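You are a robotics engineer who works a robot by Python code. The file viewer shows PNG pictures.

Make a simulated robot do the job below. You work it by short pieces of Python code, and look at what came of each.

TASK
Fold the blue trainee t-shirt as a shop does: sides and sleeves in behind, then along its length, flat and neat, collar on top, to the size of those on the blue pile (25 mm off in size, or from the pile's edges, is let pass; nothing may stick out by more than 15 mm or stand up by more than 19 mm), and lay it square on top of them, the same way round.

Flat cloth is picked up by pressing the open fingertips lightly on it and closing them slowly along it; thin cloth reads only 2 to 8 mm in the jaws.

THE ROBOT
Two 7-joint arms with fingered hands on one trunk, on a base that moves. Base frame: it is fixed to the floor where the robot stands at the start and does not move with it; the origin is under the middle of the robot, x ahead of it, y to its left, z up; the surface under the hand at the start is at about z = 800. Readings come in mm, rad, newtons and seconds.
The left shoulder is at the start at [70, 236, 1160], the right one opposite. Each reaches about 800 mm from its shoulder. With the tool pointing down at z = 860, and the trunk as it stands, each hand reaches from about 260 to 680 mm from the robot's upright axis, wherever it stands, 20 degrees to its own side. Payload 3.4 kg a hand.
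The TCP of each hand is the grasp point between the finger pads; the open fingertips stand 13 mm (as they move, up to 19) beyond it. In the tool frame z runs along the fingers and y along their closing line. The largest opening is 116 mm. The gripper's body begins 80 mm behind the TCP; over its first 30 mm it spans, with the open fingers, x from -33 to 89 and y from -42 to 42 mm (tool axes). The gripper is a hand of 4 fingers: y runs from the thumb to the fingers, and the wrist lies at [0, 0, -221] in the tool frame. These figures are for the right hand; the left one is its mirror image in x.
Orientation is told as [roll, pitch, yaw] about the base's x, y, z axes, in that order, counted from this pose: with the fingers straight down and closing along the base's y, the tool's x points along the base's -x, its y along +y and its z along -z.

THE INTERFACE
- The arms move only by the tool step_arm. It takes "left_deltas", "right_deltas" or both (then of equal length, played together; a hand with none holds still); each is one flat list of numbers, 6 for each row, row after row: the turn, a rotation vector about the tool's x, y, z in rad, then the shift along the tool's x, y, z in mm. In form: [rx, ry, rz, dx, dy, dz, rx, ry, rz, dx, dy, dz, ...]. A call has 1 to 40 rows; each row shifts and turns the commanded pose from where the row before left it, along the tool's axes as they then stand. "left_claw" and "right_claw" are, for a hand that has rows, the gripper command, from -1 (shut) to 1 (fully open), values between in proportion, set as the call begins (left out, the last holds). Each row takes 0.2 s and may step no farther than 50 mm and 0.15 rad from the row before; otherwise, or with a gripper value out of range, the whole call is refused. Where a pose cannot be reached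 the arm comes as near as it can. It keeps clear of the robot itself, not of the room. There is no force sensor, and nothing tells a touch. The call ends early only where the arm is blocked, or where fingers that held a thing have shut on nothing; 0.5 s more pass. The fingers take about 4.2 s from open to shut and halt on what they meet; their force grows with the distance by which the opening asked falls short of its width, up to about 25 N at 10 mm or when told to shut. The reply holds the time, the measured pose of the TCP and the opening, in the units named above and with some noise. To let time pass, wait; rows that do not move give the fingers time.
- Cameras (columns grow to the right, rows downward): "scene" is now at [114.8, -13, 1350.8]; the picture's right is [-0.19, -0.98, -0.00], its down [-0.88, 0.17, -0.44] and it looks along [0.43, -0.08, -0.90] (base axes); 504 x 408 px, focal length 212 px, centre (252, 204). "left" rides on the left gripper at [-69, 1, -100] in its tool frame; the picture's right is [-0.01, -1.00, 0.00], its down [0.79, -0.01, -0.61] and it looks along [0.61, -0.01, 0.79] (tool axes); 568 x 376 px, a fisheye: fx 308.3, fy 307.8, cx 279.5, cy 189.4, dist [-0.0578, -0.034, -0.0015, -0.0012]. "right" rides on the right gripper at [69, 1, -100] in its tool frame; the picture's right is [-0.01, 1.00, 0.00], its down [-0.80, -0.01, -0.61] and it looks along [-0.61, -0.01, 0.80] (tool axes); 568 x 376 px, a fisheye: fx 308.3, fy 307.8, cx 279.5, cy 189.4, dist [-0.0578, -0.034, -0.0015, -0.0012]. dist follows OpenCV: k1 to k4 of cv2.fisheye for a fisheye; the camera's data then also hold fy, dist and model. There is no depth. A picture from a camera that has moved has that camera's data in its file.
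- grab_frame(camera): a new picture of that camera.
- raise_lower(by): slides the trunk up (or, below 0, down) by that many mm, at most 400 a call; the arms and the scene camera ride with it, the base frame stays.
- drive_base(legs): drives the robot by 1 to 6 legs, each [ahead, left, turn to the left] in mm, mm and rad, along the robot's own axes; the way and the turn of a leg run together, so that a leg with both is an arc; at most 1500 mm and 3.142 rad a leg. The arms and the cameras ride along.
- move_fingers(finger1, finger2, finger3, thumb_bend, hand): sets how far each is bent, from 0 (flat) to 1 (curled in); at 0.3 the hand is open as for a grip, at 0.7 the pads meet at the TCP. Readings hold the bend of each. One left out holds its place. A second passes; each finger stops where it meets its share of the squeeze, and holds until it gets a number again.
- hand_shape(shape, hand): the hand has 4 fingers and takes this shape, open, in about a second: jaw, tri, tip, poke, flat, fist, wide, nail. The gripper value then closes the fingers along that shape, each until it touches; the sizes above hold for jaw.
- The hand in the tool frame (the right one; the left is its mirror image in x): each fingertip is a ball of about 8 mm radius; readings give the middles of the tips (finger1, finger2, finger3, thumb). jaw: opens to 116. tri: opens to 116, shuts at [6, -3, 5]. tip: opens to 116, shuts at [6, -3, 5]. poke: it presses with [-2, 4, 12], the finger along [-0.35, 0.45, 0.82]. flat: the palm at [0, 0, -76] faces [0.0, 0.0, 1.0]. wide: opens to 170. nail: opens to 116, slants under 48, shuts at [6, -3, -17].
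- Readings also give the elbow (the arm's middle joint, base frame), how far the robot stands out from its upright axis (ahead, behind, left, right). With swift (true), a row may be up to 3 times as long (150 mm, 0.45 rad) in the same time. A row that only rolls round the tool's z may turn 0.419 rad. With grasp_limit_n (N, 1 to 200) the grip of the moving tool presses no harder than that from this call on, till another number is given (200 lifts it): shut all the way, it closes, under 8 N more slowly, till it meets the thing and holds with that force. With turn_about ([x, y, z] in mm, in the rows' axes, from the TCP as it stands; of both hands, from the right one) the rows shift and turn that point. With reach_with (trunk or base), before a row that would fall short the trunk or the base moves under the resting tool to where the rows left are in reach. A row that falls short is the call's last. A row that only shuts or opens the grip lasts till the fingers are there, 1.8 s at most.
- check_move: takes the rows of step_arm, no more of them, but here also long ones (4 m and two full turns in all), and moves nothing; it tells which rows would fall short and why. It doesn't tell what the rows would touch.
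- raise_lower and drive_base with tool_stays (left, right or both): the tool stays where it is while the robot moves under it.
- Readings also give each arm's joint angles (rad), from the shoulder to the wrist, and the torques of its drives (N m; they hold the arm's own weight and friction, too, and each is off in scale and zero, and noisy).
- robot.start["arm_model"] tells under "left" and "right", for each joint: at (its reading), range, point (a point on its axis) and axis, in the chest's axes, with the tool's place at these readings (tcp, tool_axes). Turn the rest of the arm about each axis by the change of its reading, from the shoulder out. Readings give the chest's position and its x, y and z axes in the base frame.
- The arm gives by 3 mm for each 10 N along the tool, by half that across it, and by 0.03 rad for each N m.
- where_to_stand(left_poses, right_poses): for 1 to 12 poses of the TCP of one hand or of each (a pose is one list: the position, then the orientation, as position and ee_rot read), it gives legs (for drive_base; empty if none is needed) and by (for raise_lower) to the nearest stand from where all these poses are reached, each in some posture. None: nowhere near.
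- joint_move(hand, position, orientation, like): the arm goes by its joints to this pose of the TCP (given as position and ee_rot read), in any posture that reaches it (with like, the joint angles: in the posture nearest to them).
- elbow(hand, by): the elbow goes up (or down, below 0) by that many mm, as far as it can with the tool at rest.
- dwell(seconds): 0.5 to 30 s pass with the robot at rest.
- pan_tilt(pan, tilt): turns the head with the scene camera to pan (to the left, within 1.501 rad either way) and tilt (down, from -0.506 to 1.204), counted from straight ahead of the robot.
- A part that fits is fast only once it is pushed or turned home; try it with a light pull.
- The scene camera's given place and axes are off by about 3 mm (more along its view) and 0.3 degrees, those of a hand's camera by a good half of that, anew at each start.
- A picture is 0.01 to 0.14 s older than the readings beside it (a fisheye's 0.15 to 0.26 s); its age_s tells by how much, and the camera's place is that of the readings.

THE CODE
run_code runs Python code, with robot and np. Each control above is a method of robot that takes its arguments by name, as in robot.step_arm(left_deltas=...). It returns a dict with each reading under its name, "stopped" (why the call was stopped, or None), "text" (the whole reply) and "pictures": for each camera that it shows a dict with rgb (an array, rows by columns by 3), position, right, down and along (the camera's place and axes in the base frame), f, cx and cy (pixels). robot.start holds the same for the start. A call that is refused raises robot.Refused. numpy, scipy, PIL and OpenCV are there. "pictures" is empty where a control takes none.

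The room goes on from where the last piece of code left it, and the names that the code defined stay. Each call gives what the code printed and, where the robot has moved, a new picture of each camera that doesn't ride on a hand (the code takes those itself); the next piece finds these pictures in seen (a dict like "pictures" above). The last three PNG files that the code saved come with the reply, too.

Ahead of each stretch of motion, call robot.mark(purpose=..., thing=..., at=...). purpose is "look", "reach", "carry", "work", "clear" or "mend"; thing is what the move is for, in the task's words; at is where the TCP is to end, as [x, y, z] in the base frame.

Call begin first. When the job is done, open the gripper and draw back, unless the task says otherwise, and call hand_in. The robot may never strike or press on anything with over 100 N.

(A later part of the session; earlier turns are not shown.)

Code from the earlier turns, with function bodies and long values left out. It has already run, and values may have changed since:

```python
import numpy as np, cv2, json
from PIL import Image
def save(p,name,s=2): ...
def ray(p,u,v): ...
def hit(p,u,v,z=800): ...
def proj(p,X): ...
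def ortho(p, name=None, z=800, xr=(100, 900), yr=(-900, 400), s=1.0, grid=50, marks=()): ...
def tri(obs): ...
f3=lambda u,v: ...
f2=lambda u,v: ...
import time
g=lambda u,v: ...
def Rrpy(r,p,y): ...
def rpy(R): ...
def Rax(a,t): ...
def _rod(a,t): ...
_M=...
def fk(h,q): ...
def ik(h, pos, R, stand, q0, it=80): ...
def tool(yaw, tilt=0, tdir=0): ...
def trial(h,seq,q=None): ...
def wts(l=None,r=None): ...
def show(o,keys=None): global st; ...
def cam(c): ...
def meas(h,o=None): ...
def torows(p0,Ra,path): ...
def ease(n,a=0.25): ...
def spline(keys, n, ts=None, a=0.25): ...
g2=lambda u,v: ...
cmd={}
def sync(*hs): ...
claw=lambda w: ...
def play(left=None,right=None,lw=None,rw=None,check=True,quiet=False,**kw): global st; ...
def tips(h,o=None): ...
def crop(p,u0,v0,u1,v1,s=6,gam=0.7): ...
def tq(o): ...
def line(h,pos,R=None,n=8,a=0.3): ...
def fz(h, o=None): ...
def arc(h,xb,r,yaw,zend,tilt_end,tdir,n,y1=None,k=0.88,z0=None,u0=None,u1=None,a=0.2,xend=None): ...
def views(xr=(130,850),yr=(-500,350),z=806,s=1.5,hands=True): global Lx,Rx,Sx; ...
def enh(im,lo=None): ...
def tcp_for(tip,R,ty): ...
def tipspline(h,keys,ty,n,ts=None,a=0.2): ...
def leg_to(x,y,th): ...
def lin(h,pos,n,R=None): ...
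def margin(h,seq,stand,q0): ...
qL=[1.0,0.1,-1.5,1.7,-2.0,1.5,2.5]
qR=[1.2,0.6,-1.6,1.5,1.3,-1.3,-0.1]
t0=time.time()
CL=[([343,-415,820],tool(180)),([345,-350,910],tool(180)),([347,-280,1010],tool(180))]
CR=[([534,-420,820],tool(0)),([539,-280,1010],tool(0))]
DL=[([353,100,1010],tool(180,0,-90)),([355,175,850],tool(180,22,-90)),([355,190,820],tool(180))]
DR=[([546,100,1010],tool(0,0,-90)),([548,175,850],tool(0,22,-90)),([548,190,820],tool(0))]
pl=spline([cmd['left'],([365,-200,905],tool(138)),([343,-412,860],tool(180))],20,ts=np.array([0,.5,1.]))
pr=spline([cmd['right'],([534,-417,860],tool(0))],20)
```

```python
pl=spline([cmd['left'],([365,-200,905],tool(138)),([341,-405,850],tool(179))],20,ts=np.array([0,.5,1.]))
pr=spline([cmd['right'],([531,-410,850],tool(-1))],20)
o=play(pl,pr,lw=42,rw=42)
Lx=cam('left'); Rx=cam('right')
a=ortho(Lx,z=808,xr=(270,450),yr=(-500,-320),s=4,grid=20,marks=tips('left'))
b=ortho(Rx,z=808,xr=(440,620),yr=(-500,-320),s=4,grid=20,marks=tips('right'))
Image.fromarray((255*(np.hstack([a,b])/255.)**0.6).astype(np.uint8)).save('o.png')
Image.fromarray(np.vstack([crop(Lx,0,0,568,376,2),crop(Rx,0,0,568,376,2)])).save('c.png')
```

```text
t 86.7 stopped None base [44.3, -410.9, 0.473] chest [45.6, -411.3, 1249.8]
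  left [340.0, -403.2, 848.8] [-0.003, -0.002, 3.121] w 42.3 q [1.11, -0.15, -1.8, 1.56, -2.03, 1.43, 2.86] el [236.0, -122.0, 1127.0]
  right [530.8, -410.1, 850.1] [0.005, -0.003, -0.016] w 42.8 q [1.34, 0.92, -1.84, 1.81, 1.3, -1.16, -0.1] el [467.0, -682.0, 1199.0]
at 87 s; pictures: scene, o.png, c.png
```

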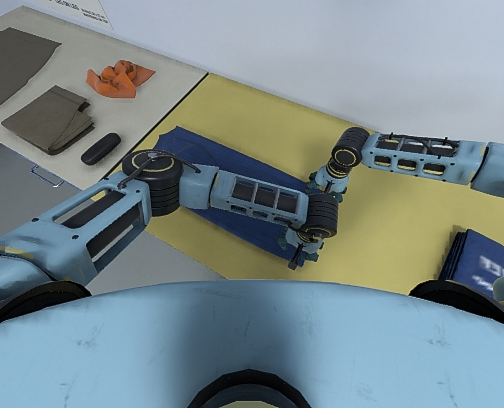

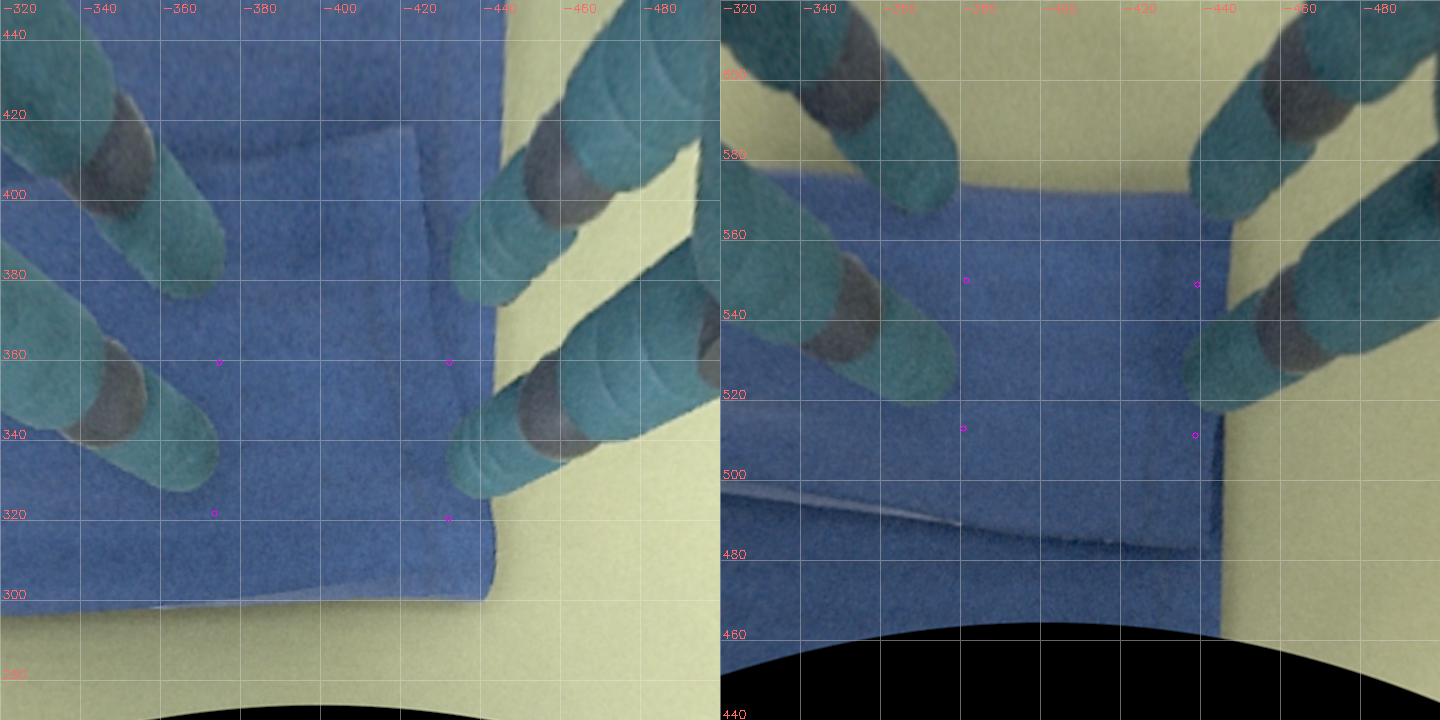

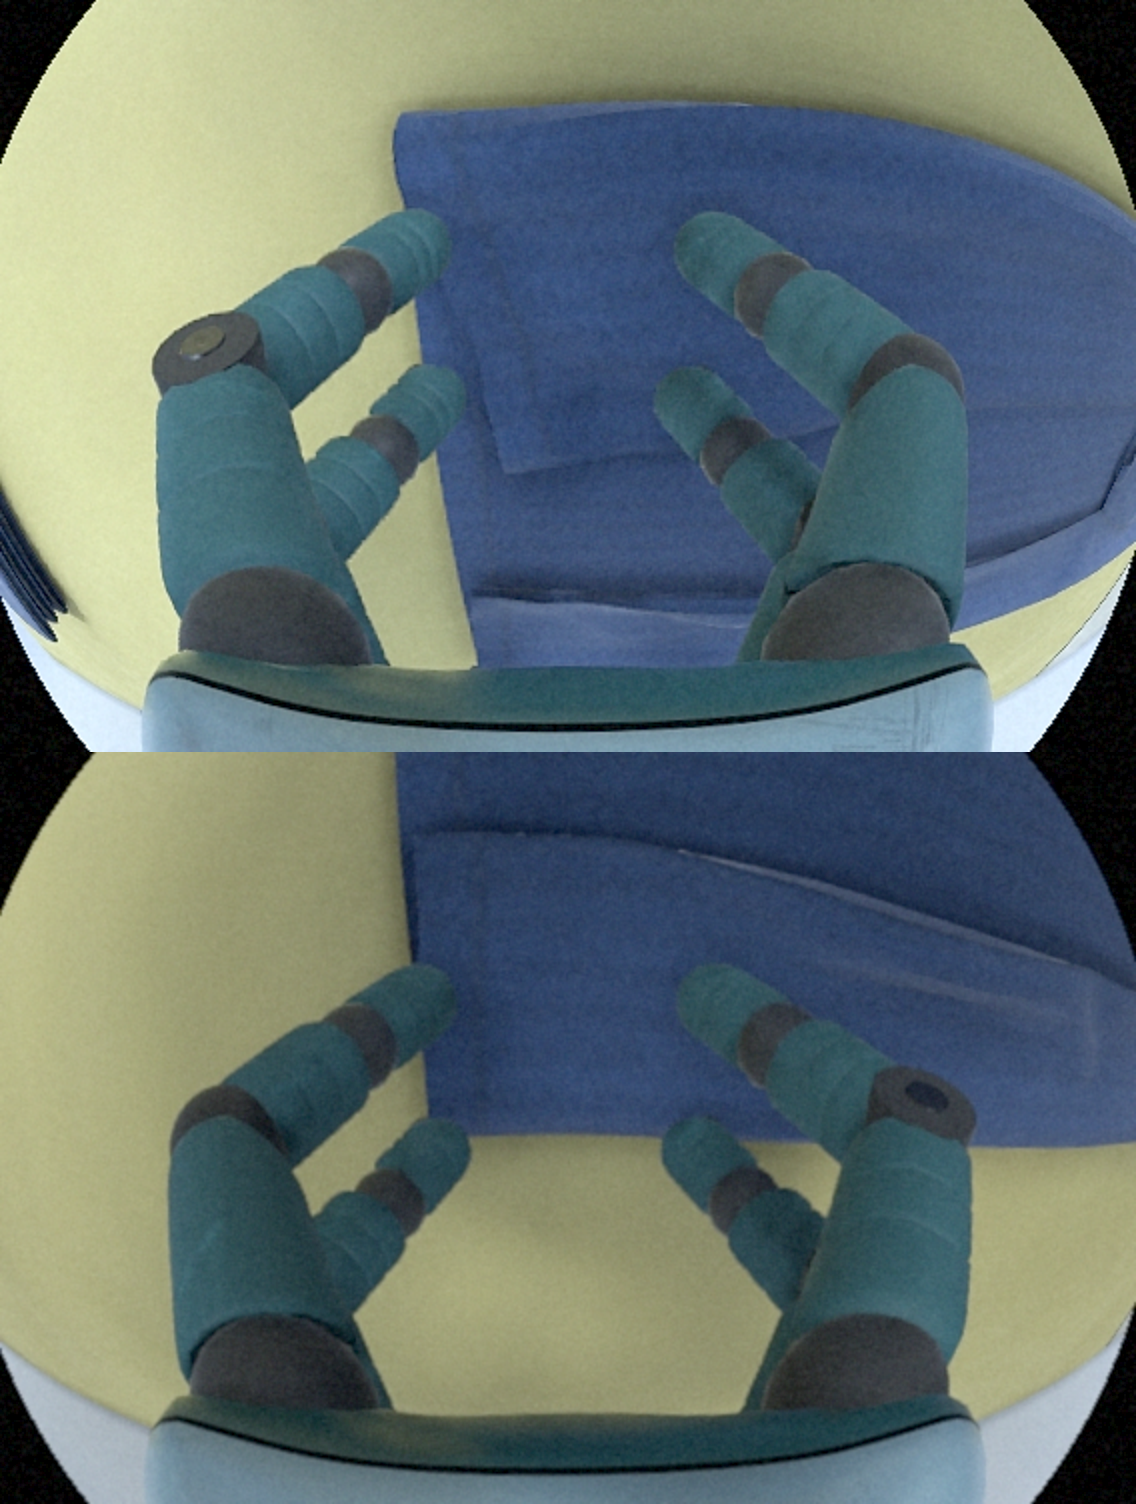

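```python
sync()
o=play(line('left',[343,-407,814.3],tool(179),7,0.45),line('right',[530,-410.5,814.3],tool(-1),7,0.45))
tq(o)
zl,zr=o['left_position'][2],o['right_position'][2]
if 815.6<zl<819.5 and 815.6<zr<819.5:
    pl=lin('left',[343,-392,814.3],7); pr=lin('right',[530,-395.5,814.3],7)
    o=play(pl+pl[-1:]*2,pr+pr[-1:]*2,lw=0,rw=0,check=False); tq(o)
views(z=810)
```

```text
t 88.6 stopped None base [44.3, -410.9, 0.473] chest [43.7, -411.4, 1250.0]
  left [342.4, -407.5, 817.0] [0.002, -0.002, 3.128] w 43.0 q [1.06, -0.18, -1.84, 1.45, -2.06, 1.36, 2.83] el [231.0, -133.0, 1114.0]
  right [530.0, -409.5, 817.5] [-0.009, 0.0, -0.016] w 42.8 q [1.27, 0.86, -1.86, 1.72, 1.27, -1.11, -0.11] el [467.0, -669.0, 1184.0]
   left tq [6.97, -2.66, 3.76, 0.4, -0.06, -0.11, 0.04] tips [[-18.8, 28.8, 3.6], [19.9, 28.8, 5.6], [18.9, -28.6, 5.0], [-19.1, -29.3, 3.9]] bend [0.56, 0.56, 0.55, 0.55]
   right tq [8.02, 1.57, 3.22, 1.72, 0.15, 0.27, 0.04] tips [[19.3, 29.0, 4.8], [-19.3, 28.4, 5.3], [-18.7, -30.0, 5.4], [19.1, -29.2, 4.1]] bend [0.55, 0.56, 0.55, 0.55]
t 91.0 stopped None base [44.3, -410.9, 0.473] chest [43.7, -411.3, 1249.7]
  left [342.8, -393.3, 816.6] [0.003, 0.004, 3.128] w 12.0 q [1.07, -0.13, -1.84, 1.5, -2.06, 1.36, 2.83] el [229.0, -119.0, 1115.0]
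  right [530.1, -394.7, 818.1] [-0.005, 0.0, -0.016] w 5.3 q [1.27, 0.82, -1.84, 1.69, 1.28, -1.12, -0.1] el [470.0, -658.0, 1181.0]
   left tq [8.05, -2.37, 4.0, 1.22, 0.07, 0.14, 0.07] tips [[-19.1, 10.6, 1.3], [18.6, 6.9, 4.7], [18.7, -10.0, 3.6], [-19.0, -7.4, 1.1]] bend [0.7, 0.7, 0.69, 0.66]
   right tq [7.55, 1.86, 3.01, 1.0, -0.09, 0.16, 0.01] tips [[18.6, 9.9, 4.6], [-19.0, 8.4, 3.0], [-19.0, -12.2, 3.3], [18.9, -10.5, 3.9]] bend [0.69, 0.7, 0.67, 0.68]
at 91 s; pictures: scene, o.png, c.png
```

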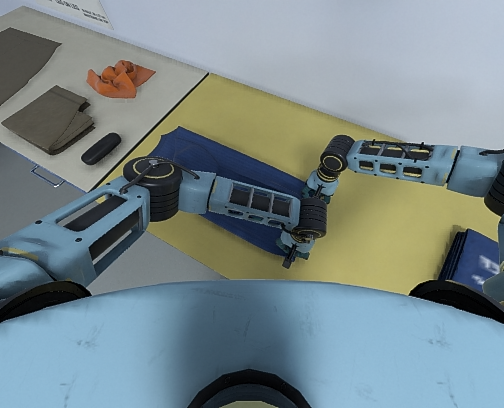

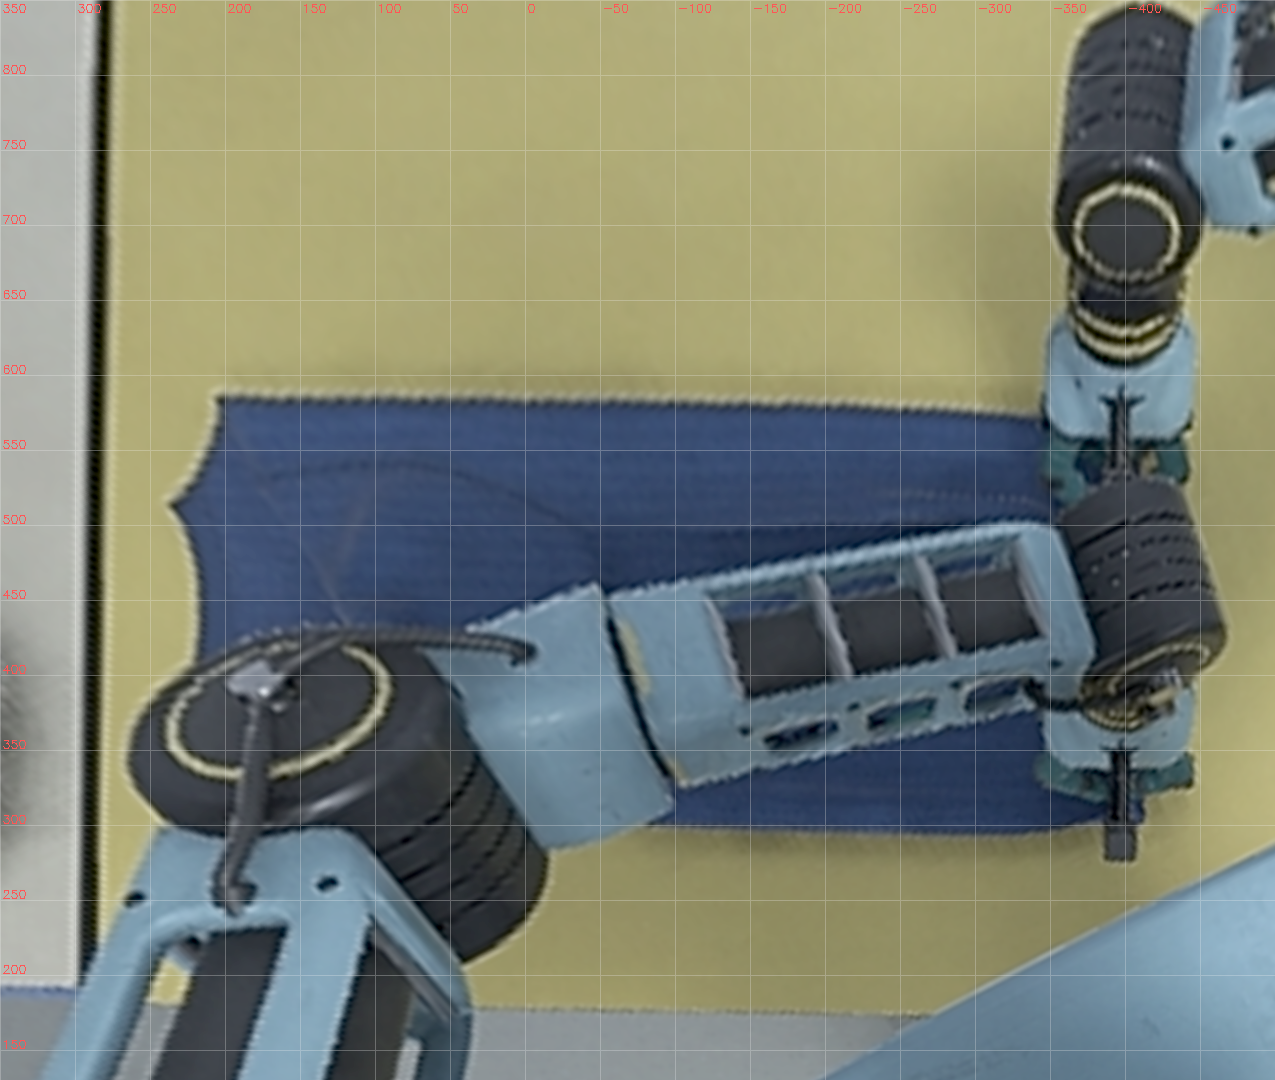

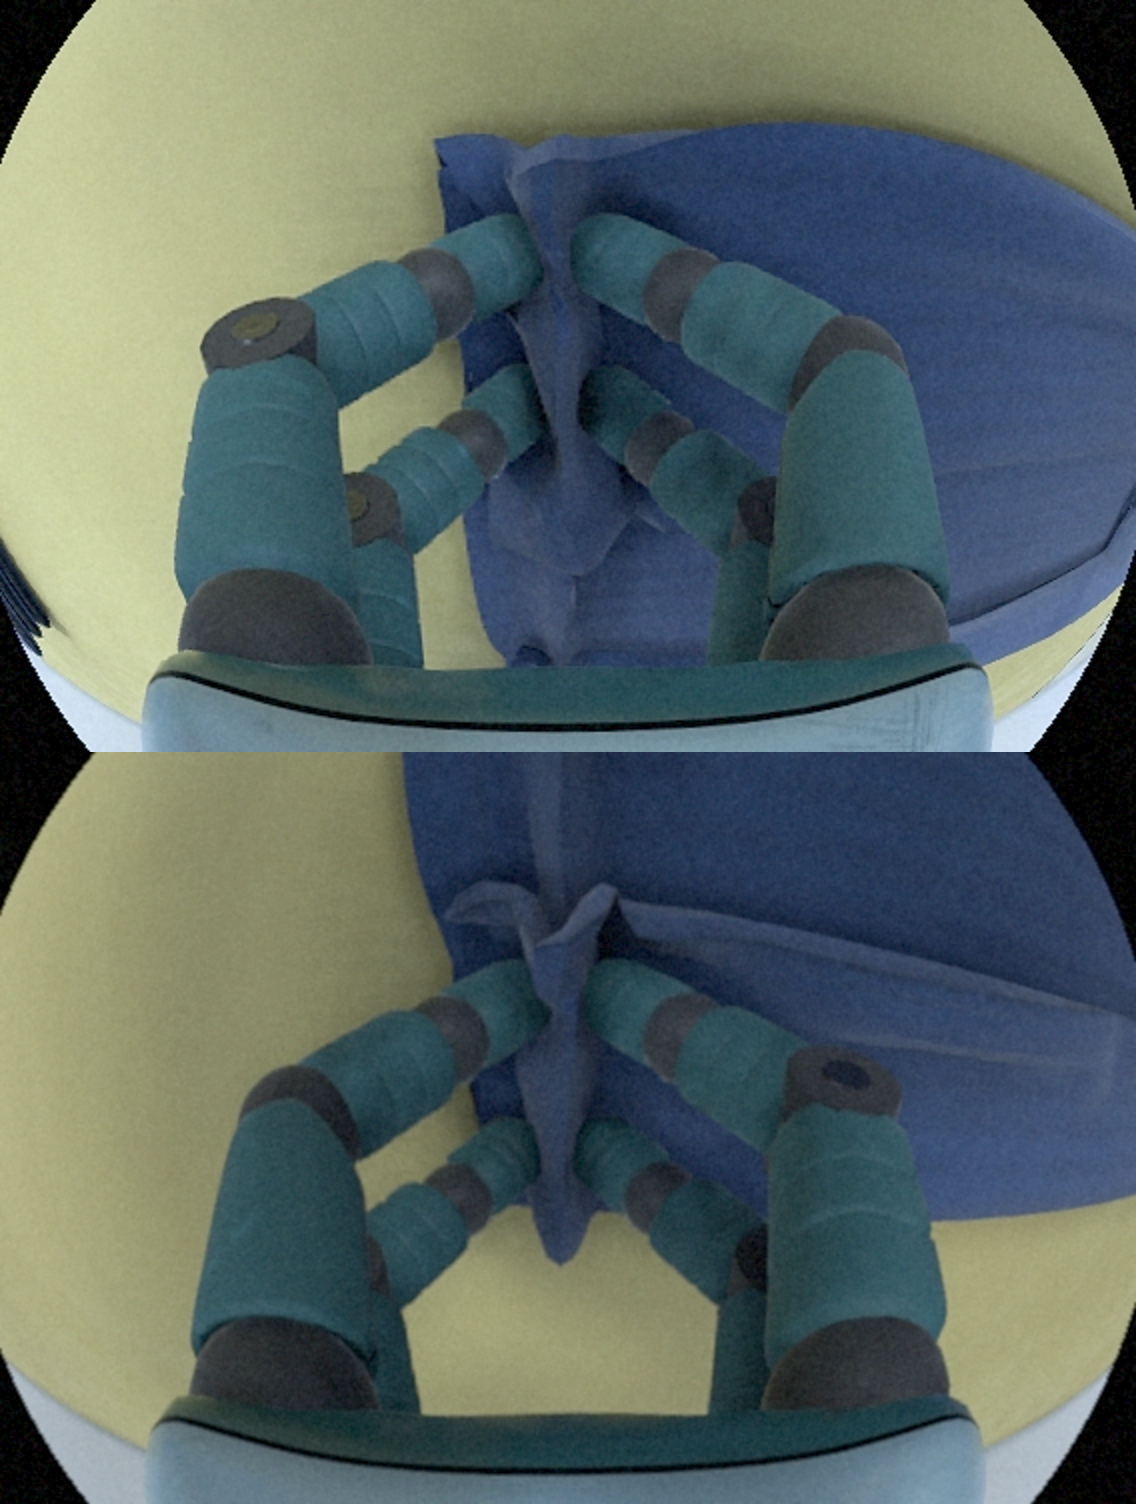

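```python
robot.mark(purpose='work',thing='fold the t-shirt along its length, hem to shoulders',at=[356,115,852])
pl=spline([cmd['left'],([343,-380,865],tool(179)),([344,-325,952],tool(179))],12)
pr=spline([cmd['right'],([530,-382,865],tool(-1)),([532,-327,952],tool(-1))],12)
o=play(pl,pr)
views(z=810)
```

```text
t 94.1 stopped None base [44.3, -410.9, 0.473] chest [45.7, -410.3, 1249.5]
  left [343.7, -325.8, 952.2] [0.005, 0.0, 3.129] w 11.3 q [1.31, 0.12, -1.61, 1.89, -1.84, 1.58, 2.84] el [228.0, -42.0, 1178.0]
  right [532.5, -326.0, 951.8] [-0.007, 0.002, -0.016] w 5.3 q [1.49, 0.71, -1.7, 1.73, 1.48, -1.41, -0.04] el [485.0, -622.0, 1228.0]
at 94 s; pictures: scene, o.png, c.png
```

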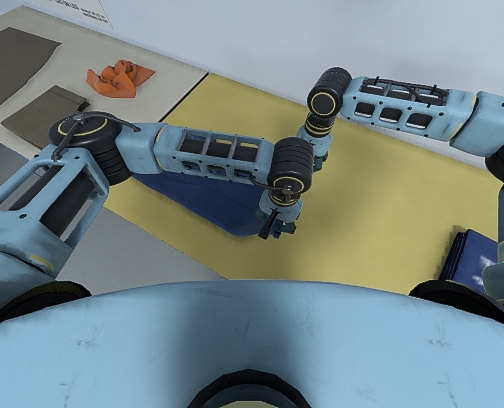

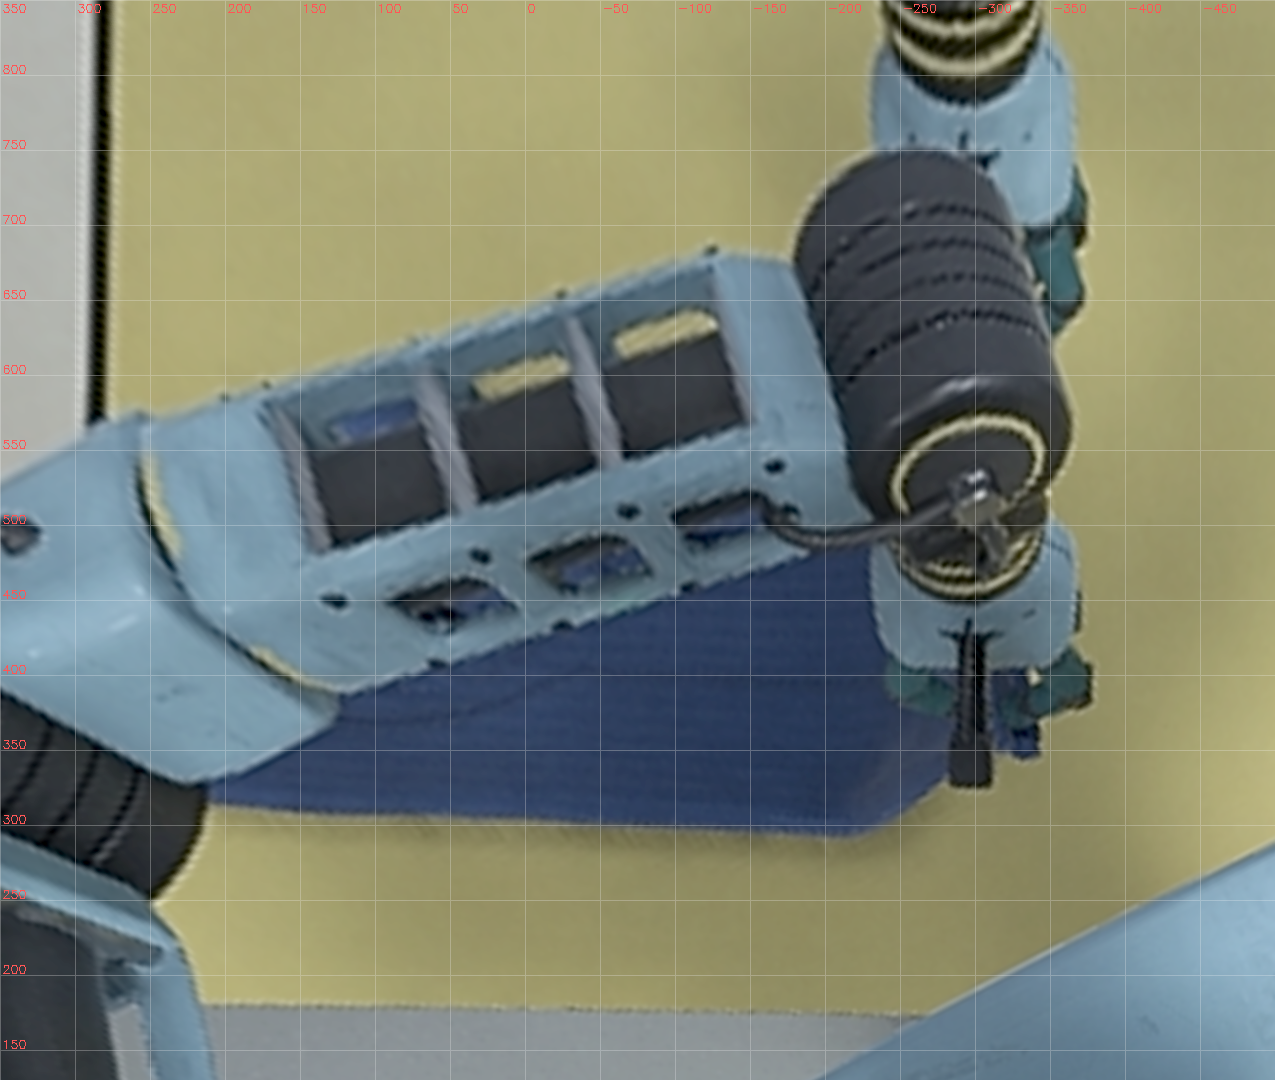

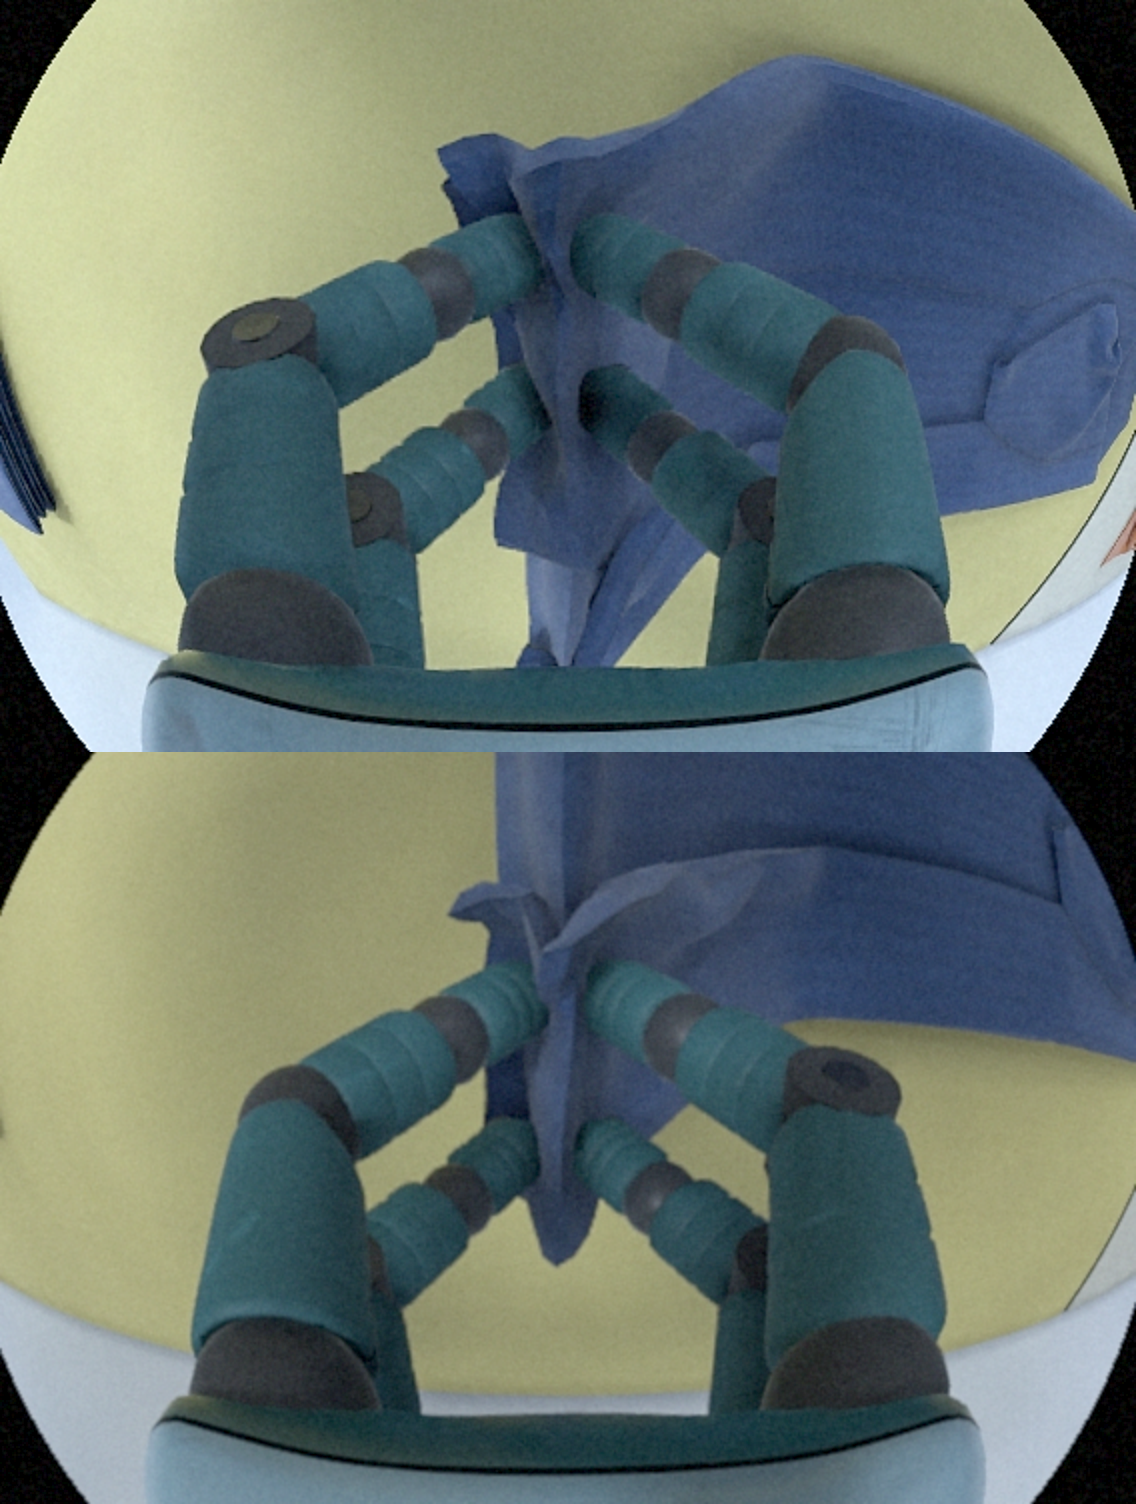

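```python
show(robot.drive_base(legs=[leg_to(55,-58,0.473)]))
sync()
views(z=810)
```

```text
t 97.4 stopped None base [51.8, -64.3, 0.481] chest [55.5, -62.5, 1249.5]
  left [354.1, 21.3, 952.4] [0.004, 0.0, 3.124] w 11.3 q [1.31, 0.12, -1.61, 1.88, -1.84, 1.58, 2.84] el [239.0, 306.0, 1178.0]
  right [542.7, 19.9, 951.8] [-0.005, 0.002, -0.019] w 5.3 q [1.49, 0.71, -1.7, 1.73, 1.48, -1.41, -0.04] el [494.0, -276.0, 1228.0]
at 97 s; pictures: scene, o.png, c.png
```

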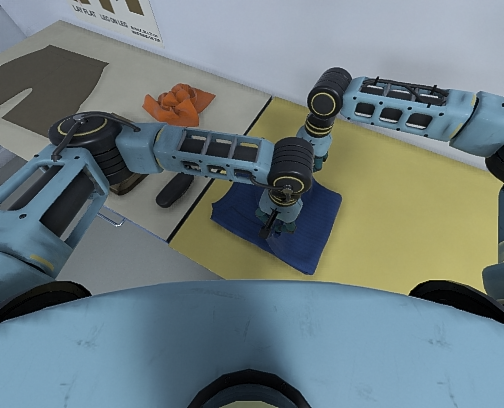

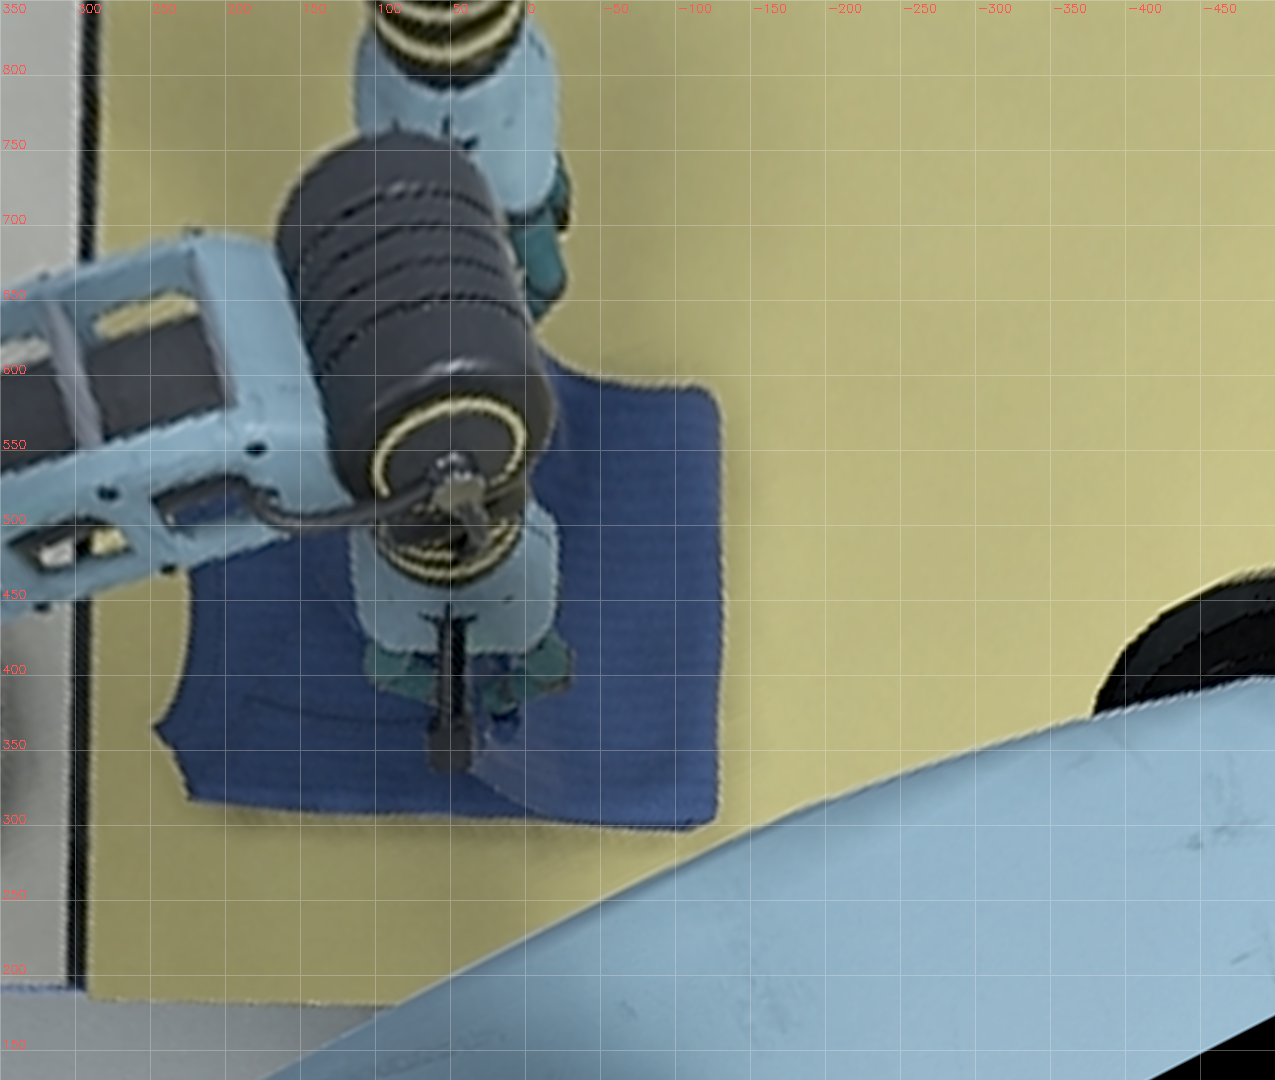

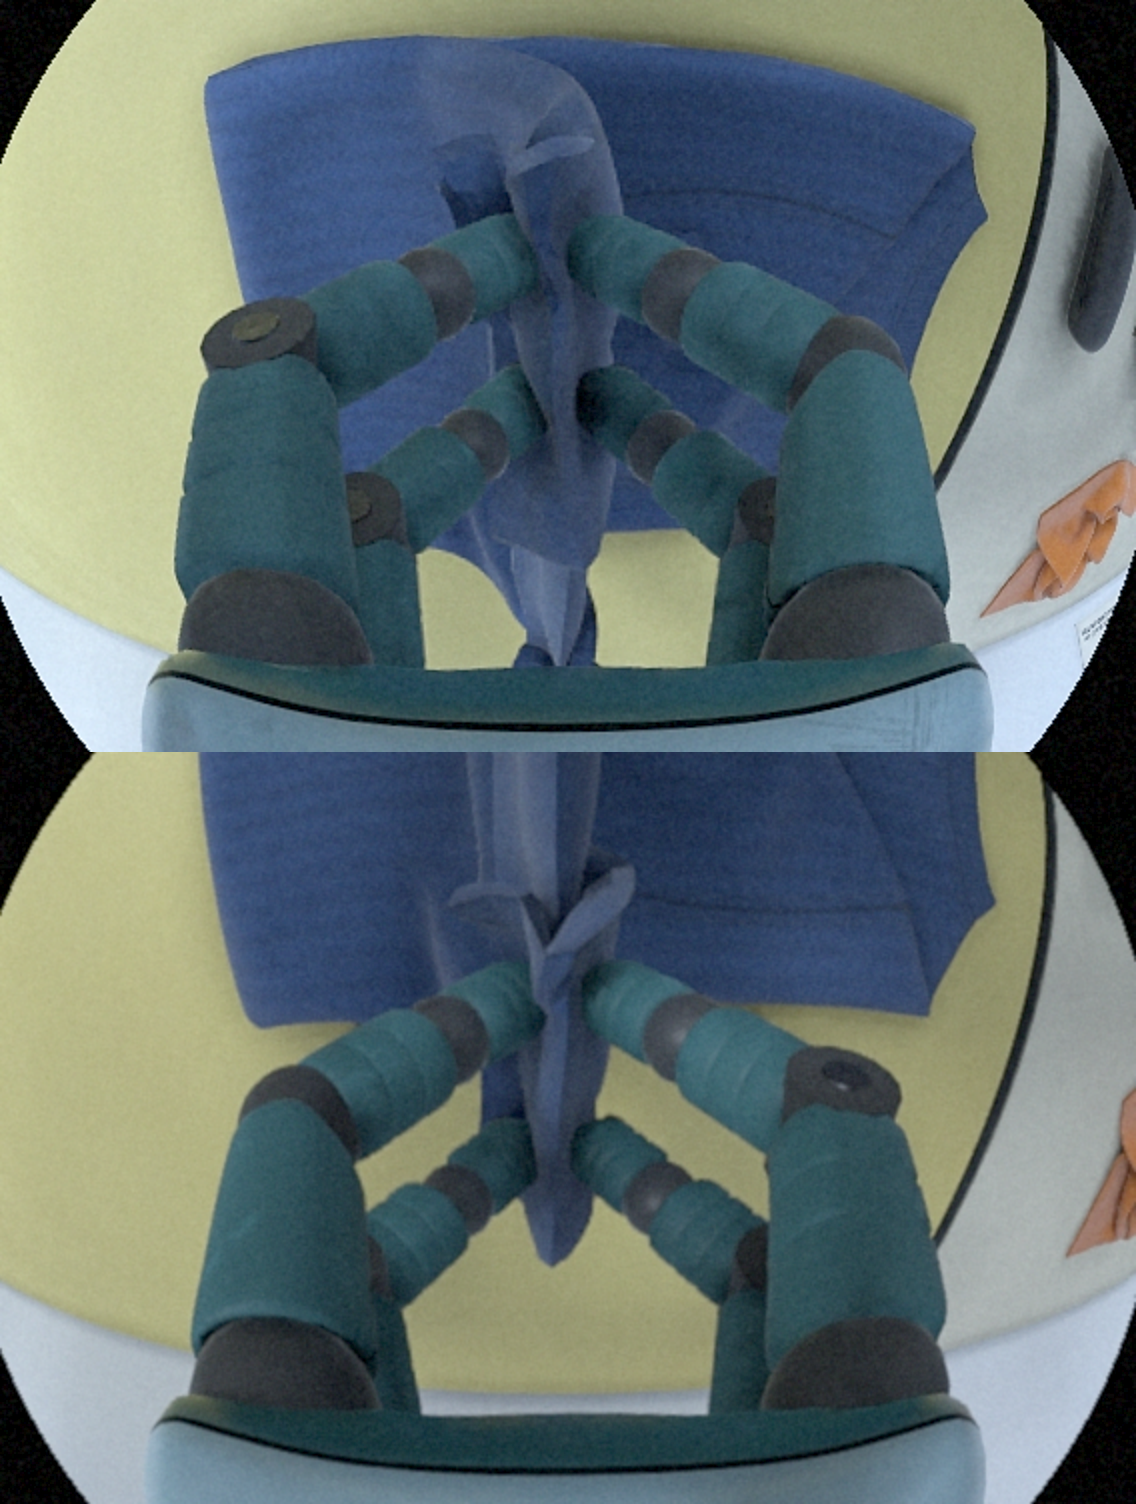

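```python
pl=spline([cmd['left'],([356,84,900],tool(179,8,-90)),([357,122,849],tool(179,15,-90))],12)
pr=spline([cmd['right'],([544,81,900],tool(-1,8,-90)),([545,119,849],tool(-1,15,-90))],12)
o=play(pl,pr)
views(z=816,xr=(200,700),yr=(-250,330),s=2.2)
a=ortho(Lx,z=812,xr=(280,620),yr=(-160,280),s=1.7,grid=20)
b=ortho(Rx,z=812,xr=(280,620),yr=(-160,280),s=1.7,grid=20)
Image.fromarray((255*(np.hstack([a,b])/255.)**0.6).astype(np.uint8)).save('h.png')
```

```text
t 101.2 stopped None base [51.8, -64.3, 0.481] chest [55.0, -60.4, 1249.5]
  left [356.7, 121.8, 849.2] [0.26, 0.007, 3.122] w 10.8 q [1.1, 0.56, -1.65, 1.85, -1.88, 1.18, 2.38] el [145.0, 387.0, 1136.0]
  right [545.2, 119.1, 849.1] [-0.26, -0.009, -0.018] w 5.8 q [1.29, -0.01, -1.77, 0.78, 1.43, -1.48, -0.23] el [440.0, -94.0, 1168.0]
at 102 s; pictures: scene, o.png, c.png, h.png
```

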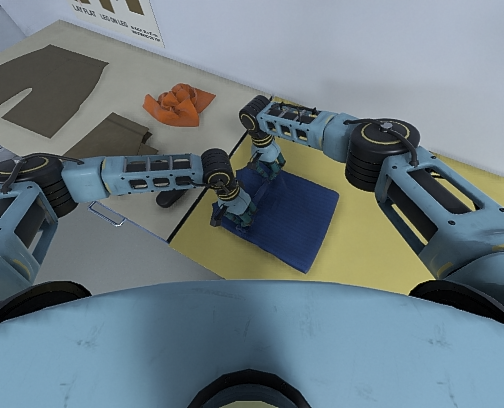

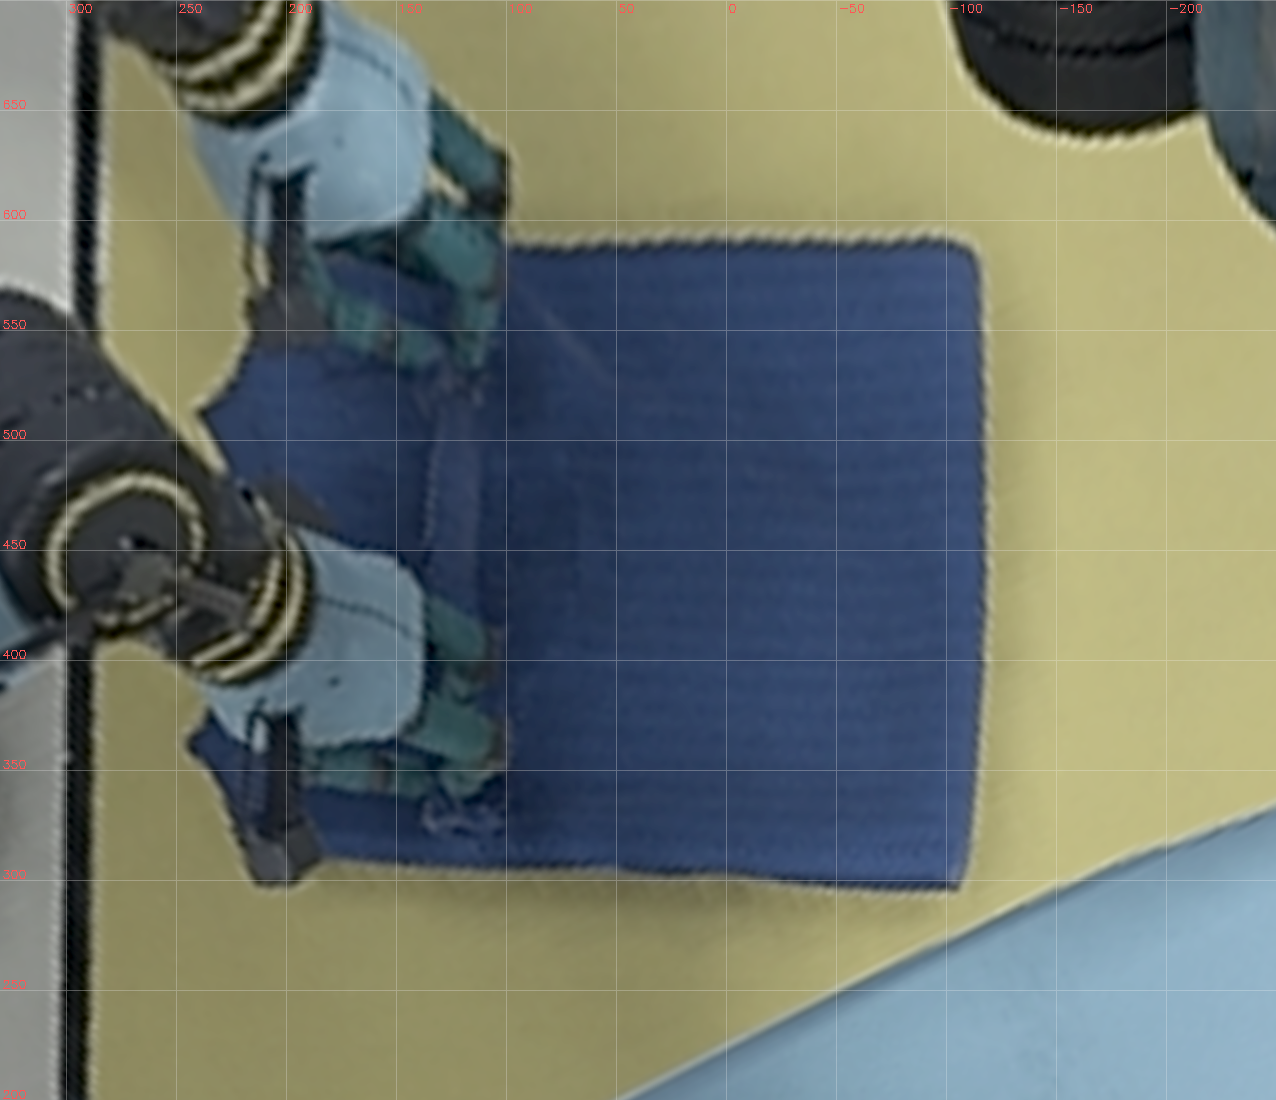

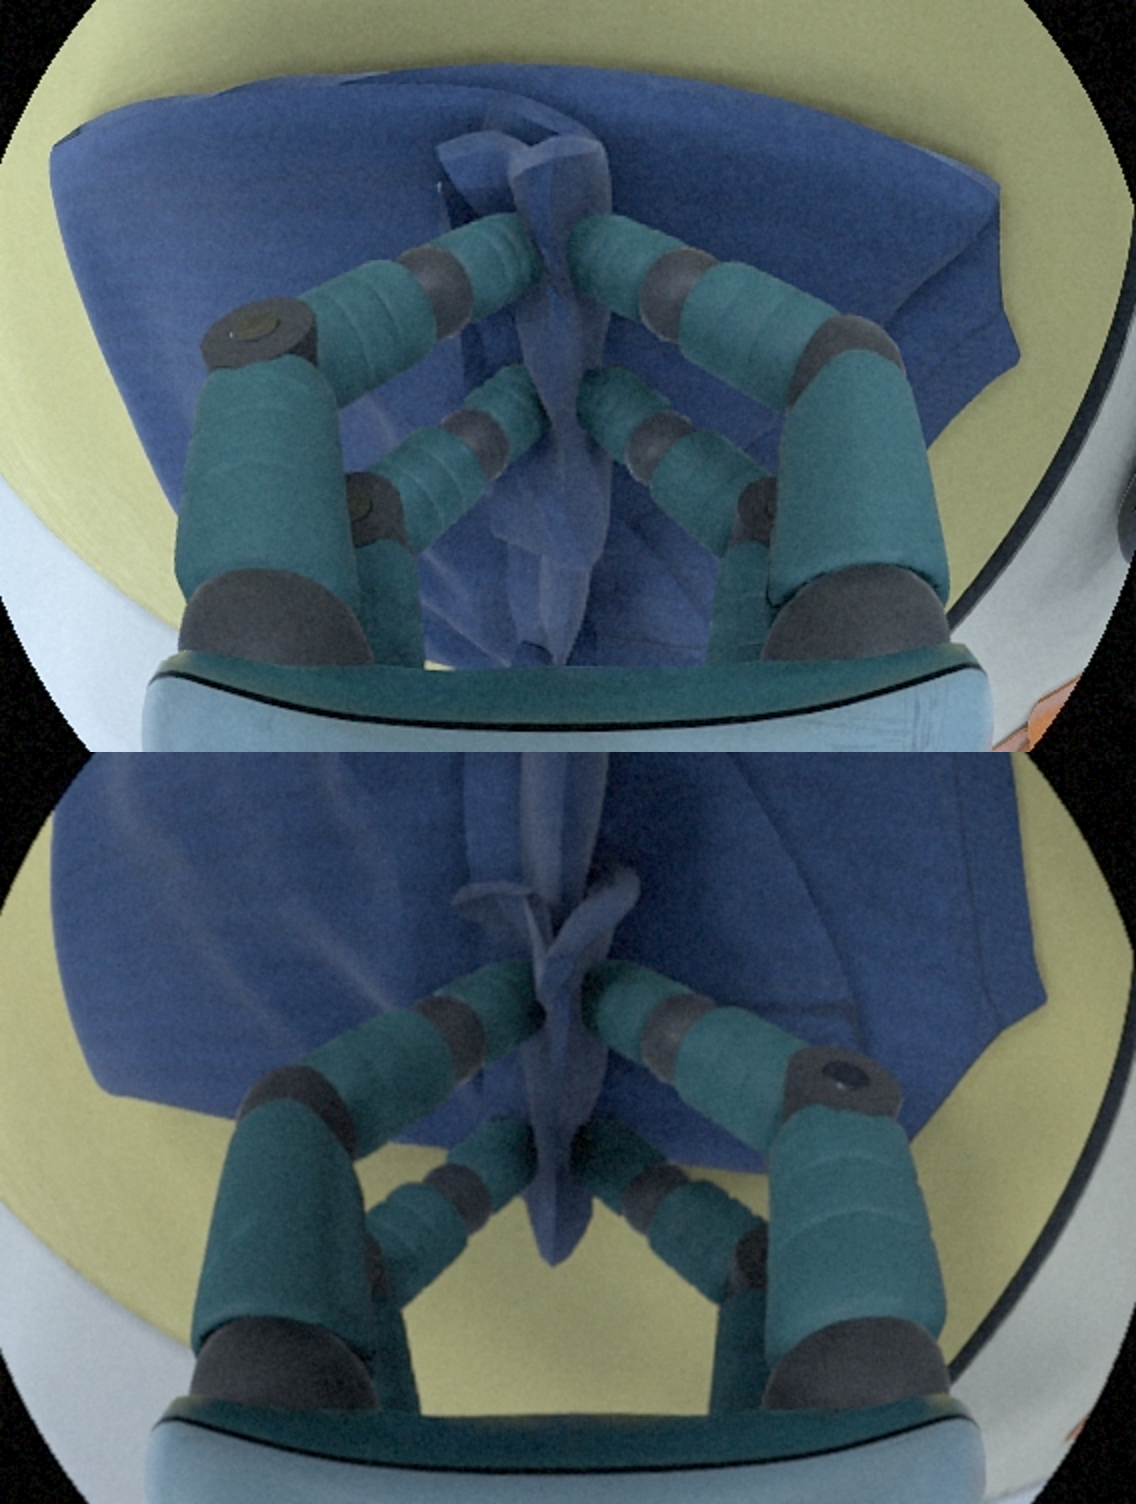

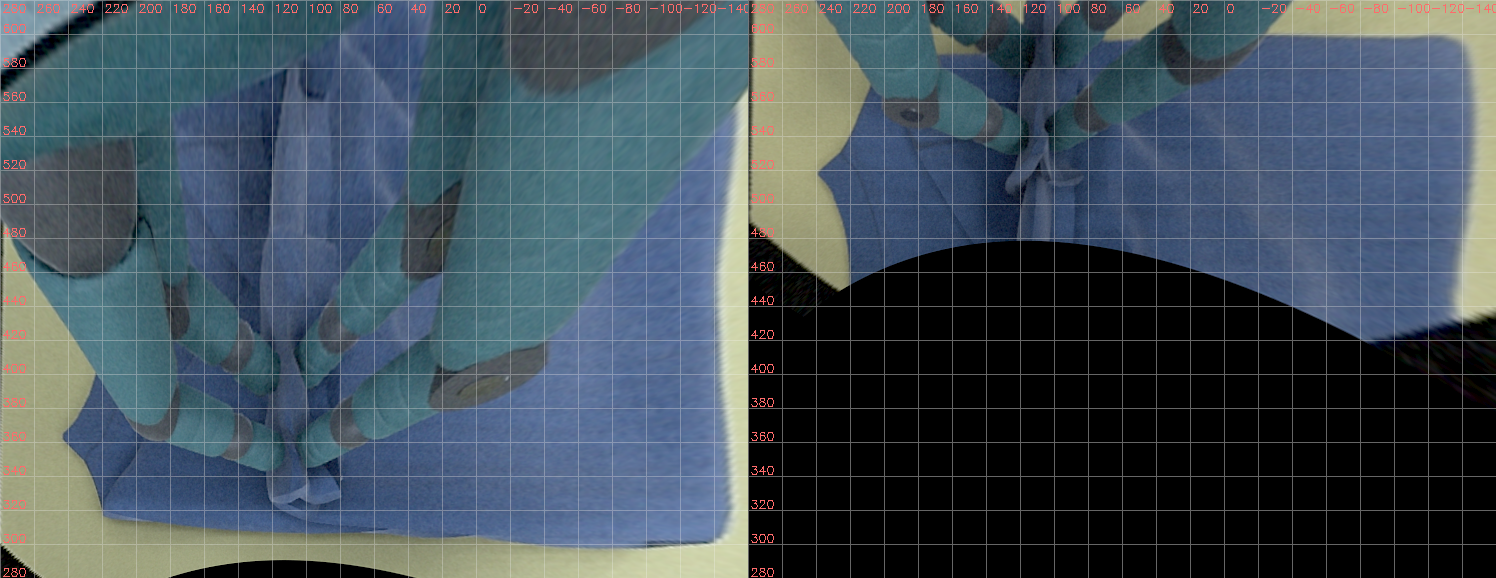

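```python
robot.mark(purpose='clear',thing='hem of the t-shirt',at=[357,126,848])
o=play(line('left',[357,127,848],tool(179,8,-90),n=6),line('right',[545,124,848],tool(-1,8,-90),n=6),lw=40,rw=40)
views(z=820,xr=(200,700),yr=(-250,330),s=2.2)
a=ortho(Lx,z=822,xr=(280,620),yr=(20,270),s=3,grid=20,marks=tips('left'))
b=ortho(Rx,z=822,xr=(280,620),yr=(20,270),s=3,grid=20,marks=tips('right'))
Image.fromarray((255*(np.hstack([a,b])/255.)**0.6).astype(np.uint8)).save('h.png')
print(np.round(tips('left')),np.round(tips('right')))
```

```text
t 103.5 stopped None base [51.8, -64.3, 0.481] chest [55.1, -60.5, 1249.5]
  left [357.3, 127.3, 847.9] [0.143, 0.002, 3.124] w 41.2 q [1.13, 0.51, -1.68, 1.85, -1.95, 1.26, 2.47] el [159.0, 379.0, 1139.0]
  right [544.6, 124.0, 847.8] [-0.141, -0.002, -0.016] w 40.5 q [1.29, 0.11, -1.74, 0.96, 1.42, -1.39, -0.18] el [457.0, -122.0, 1168.0]
[[338. 100. 847.]
 [375.  98. 849.]
 [377. 155. 840.]
 [339. 155. 840.]] [[526. 152. 840.]
 [564. 151. 839.]
 [563.  95. 848.]
 [525.  95. 847.]]
at 103 s; pictures: scene, o.png, c.png, h.png
```

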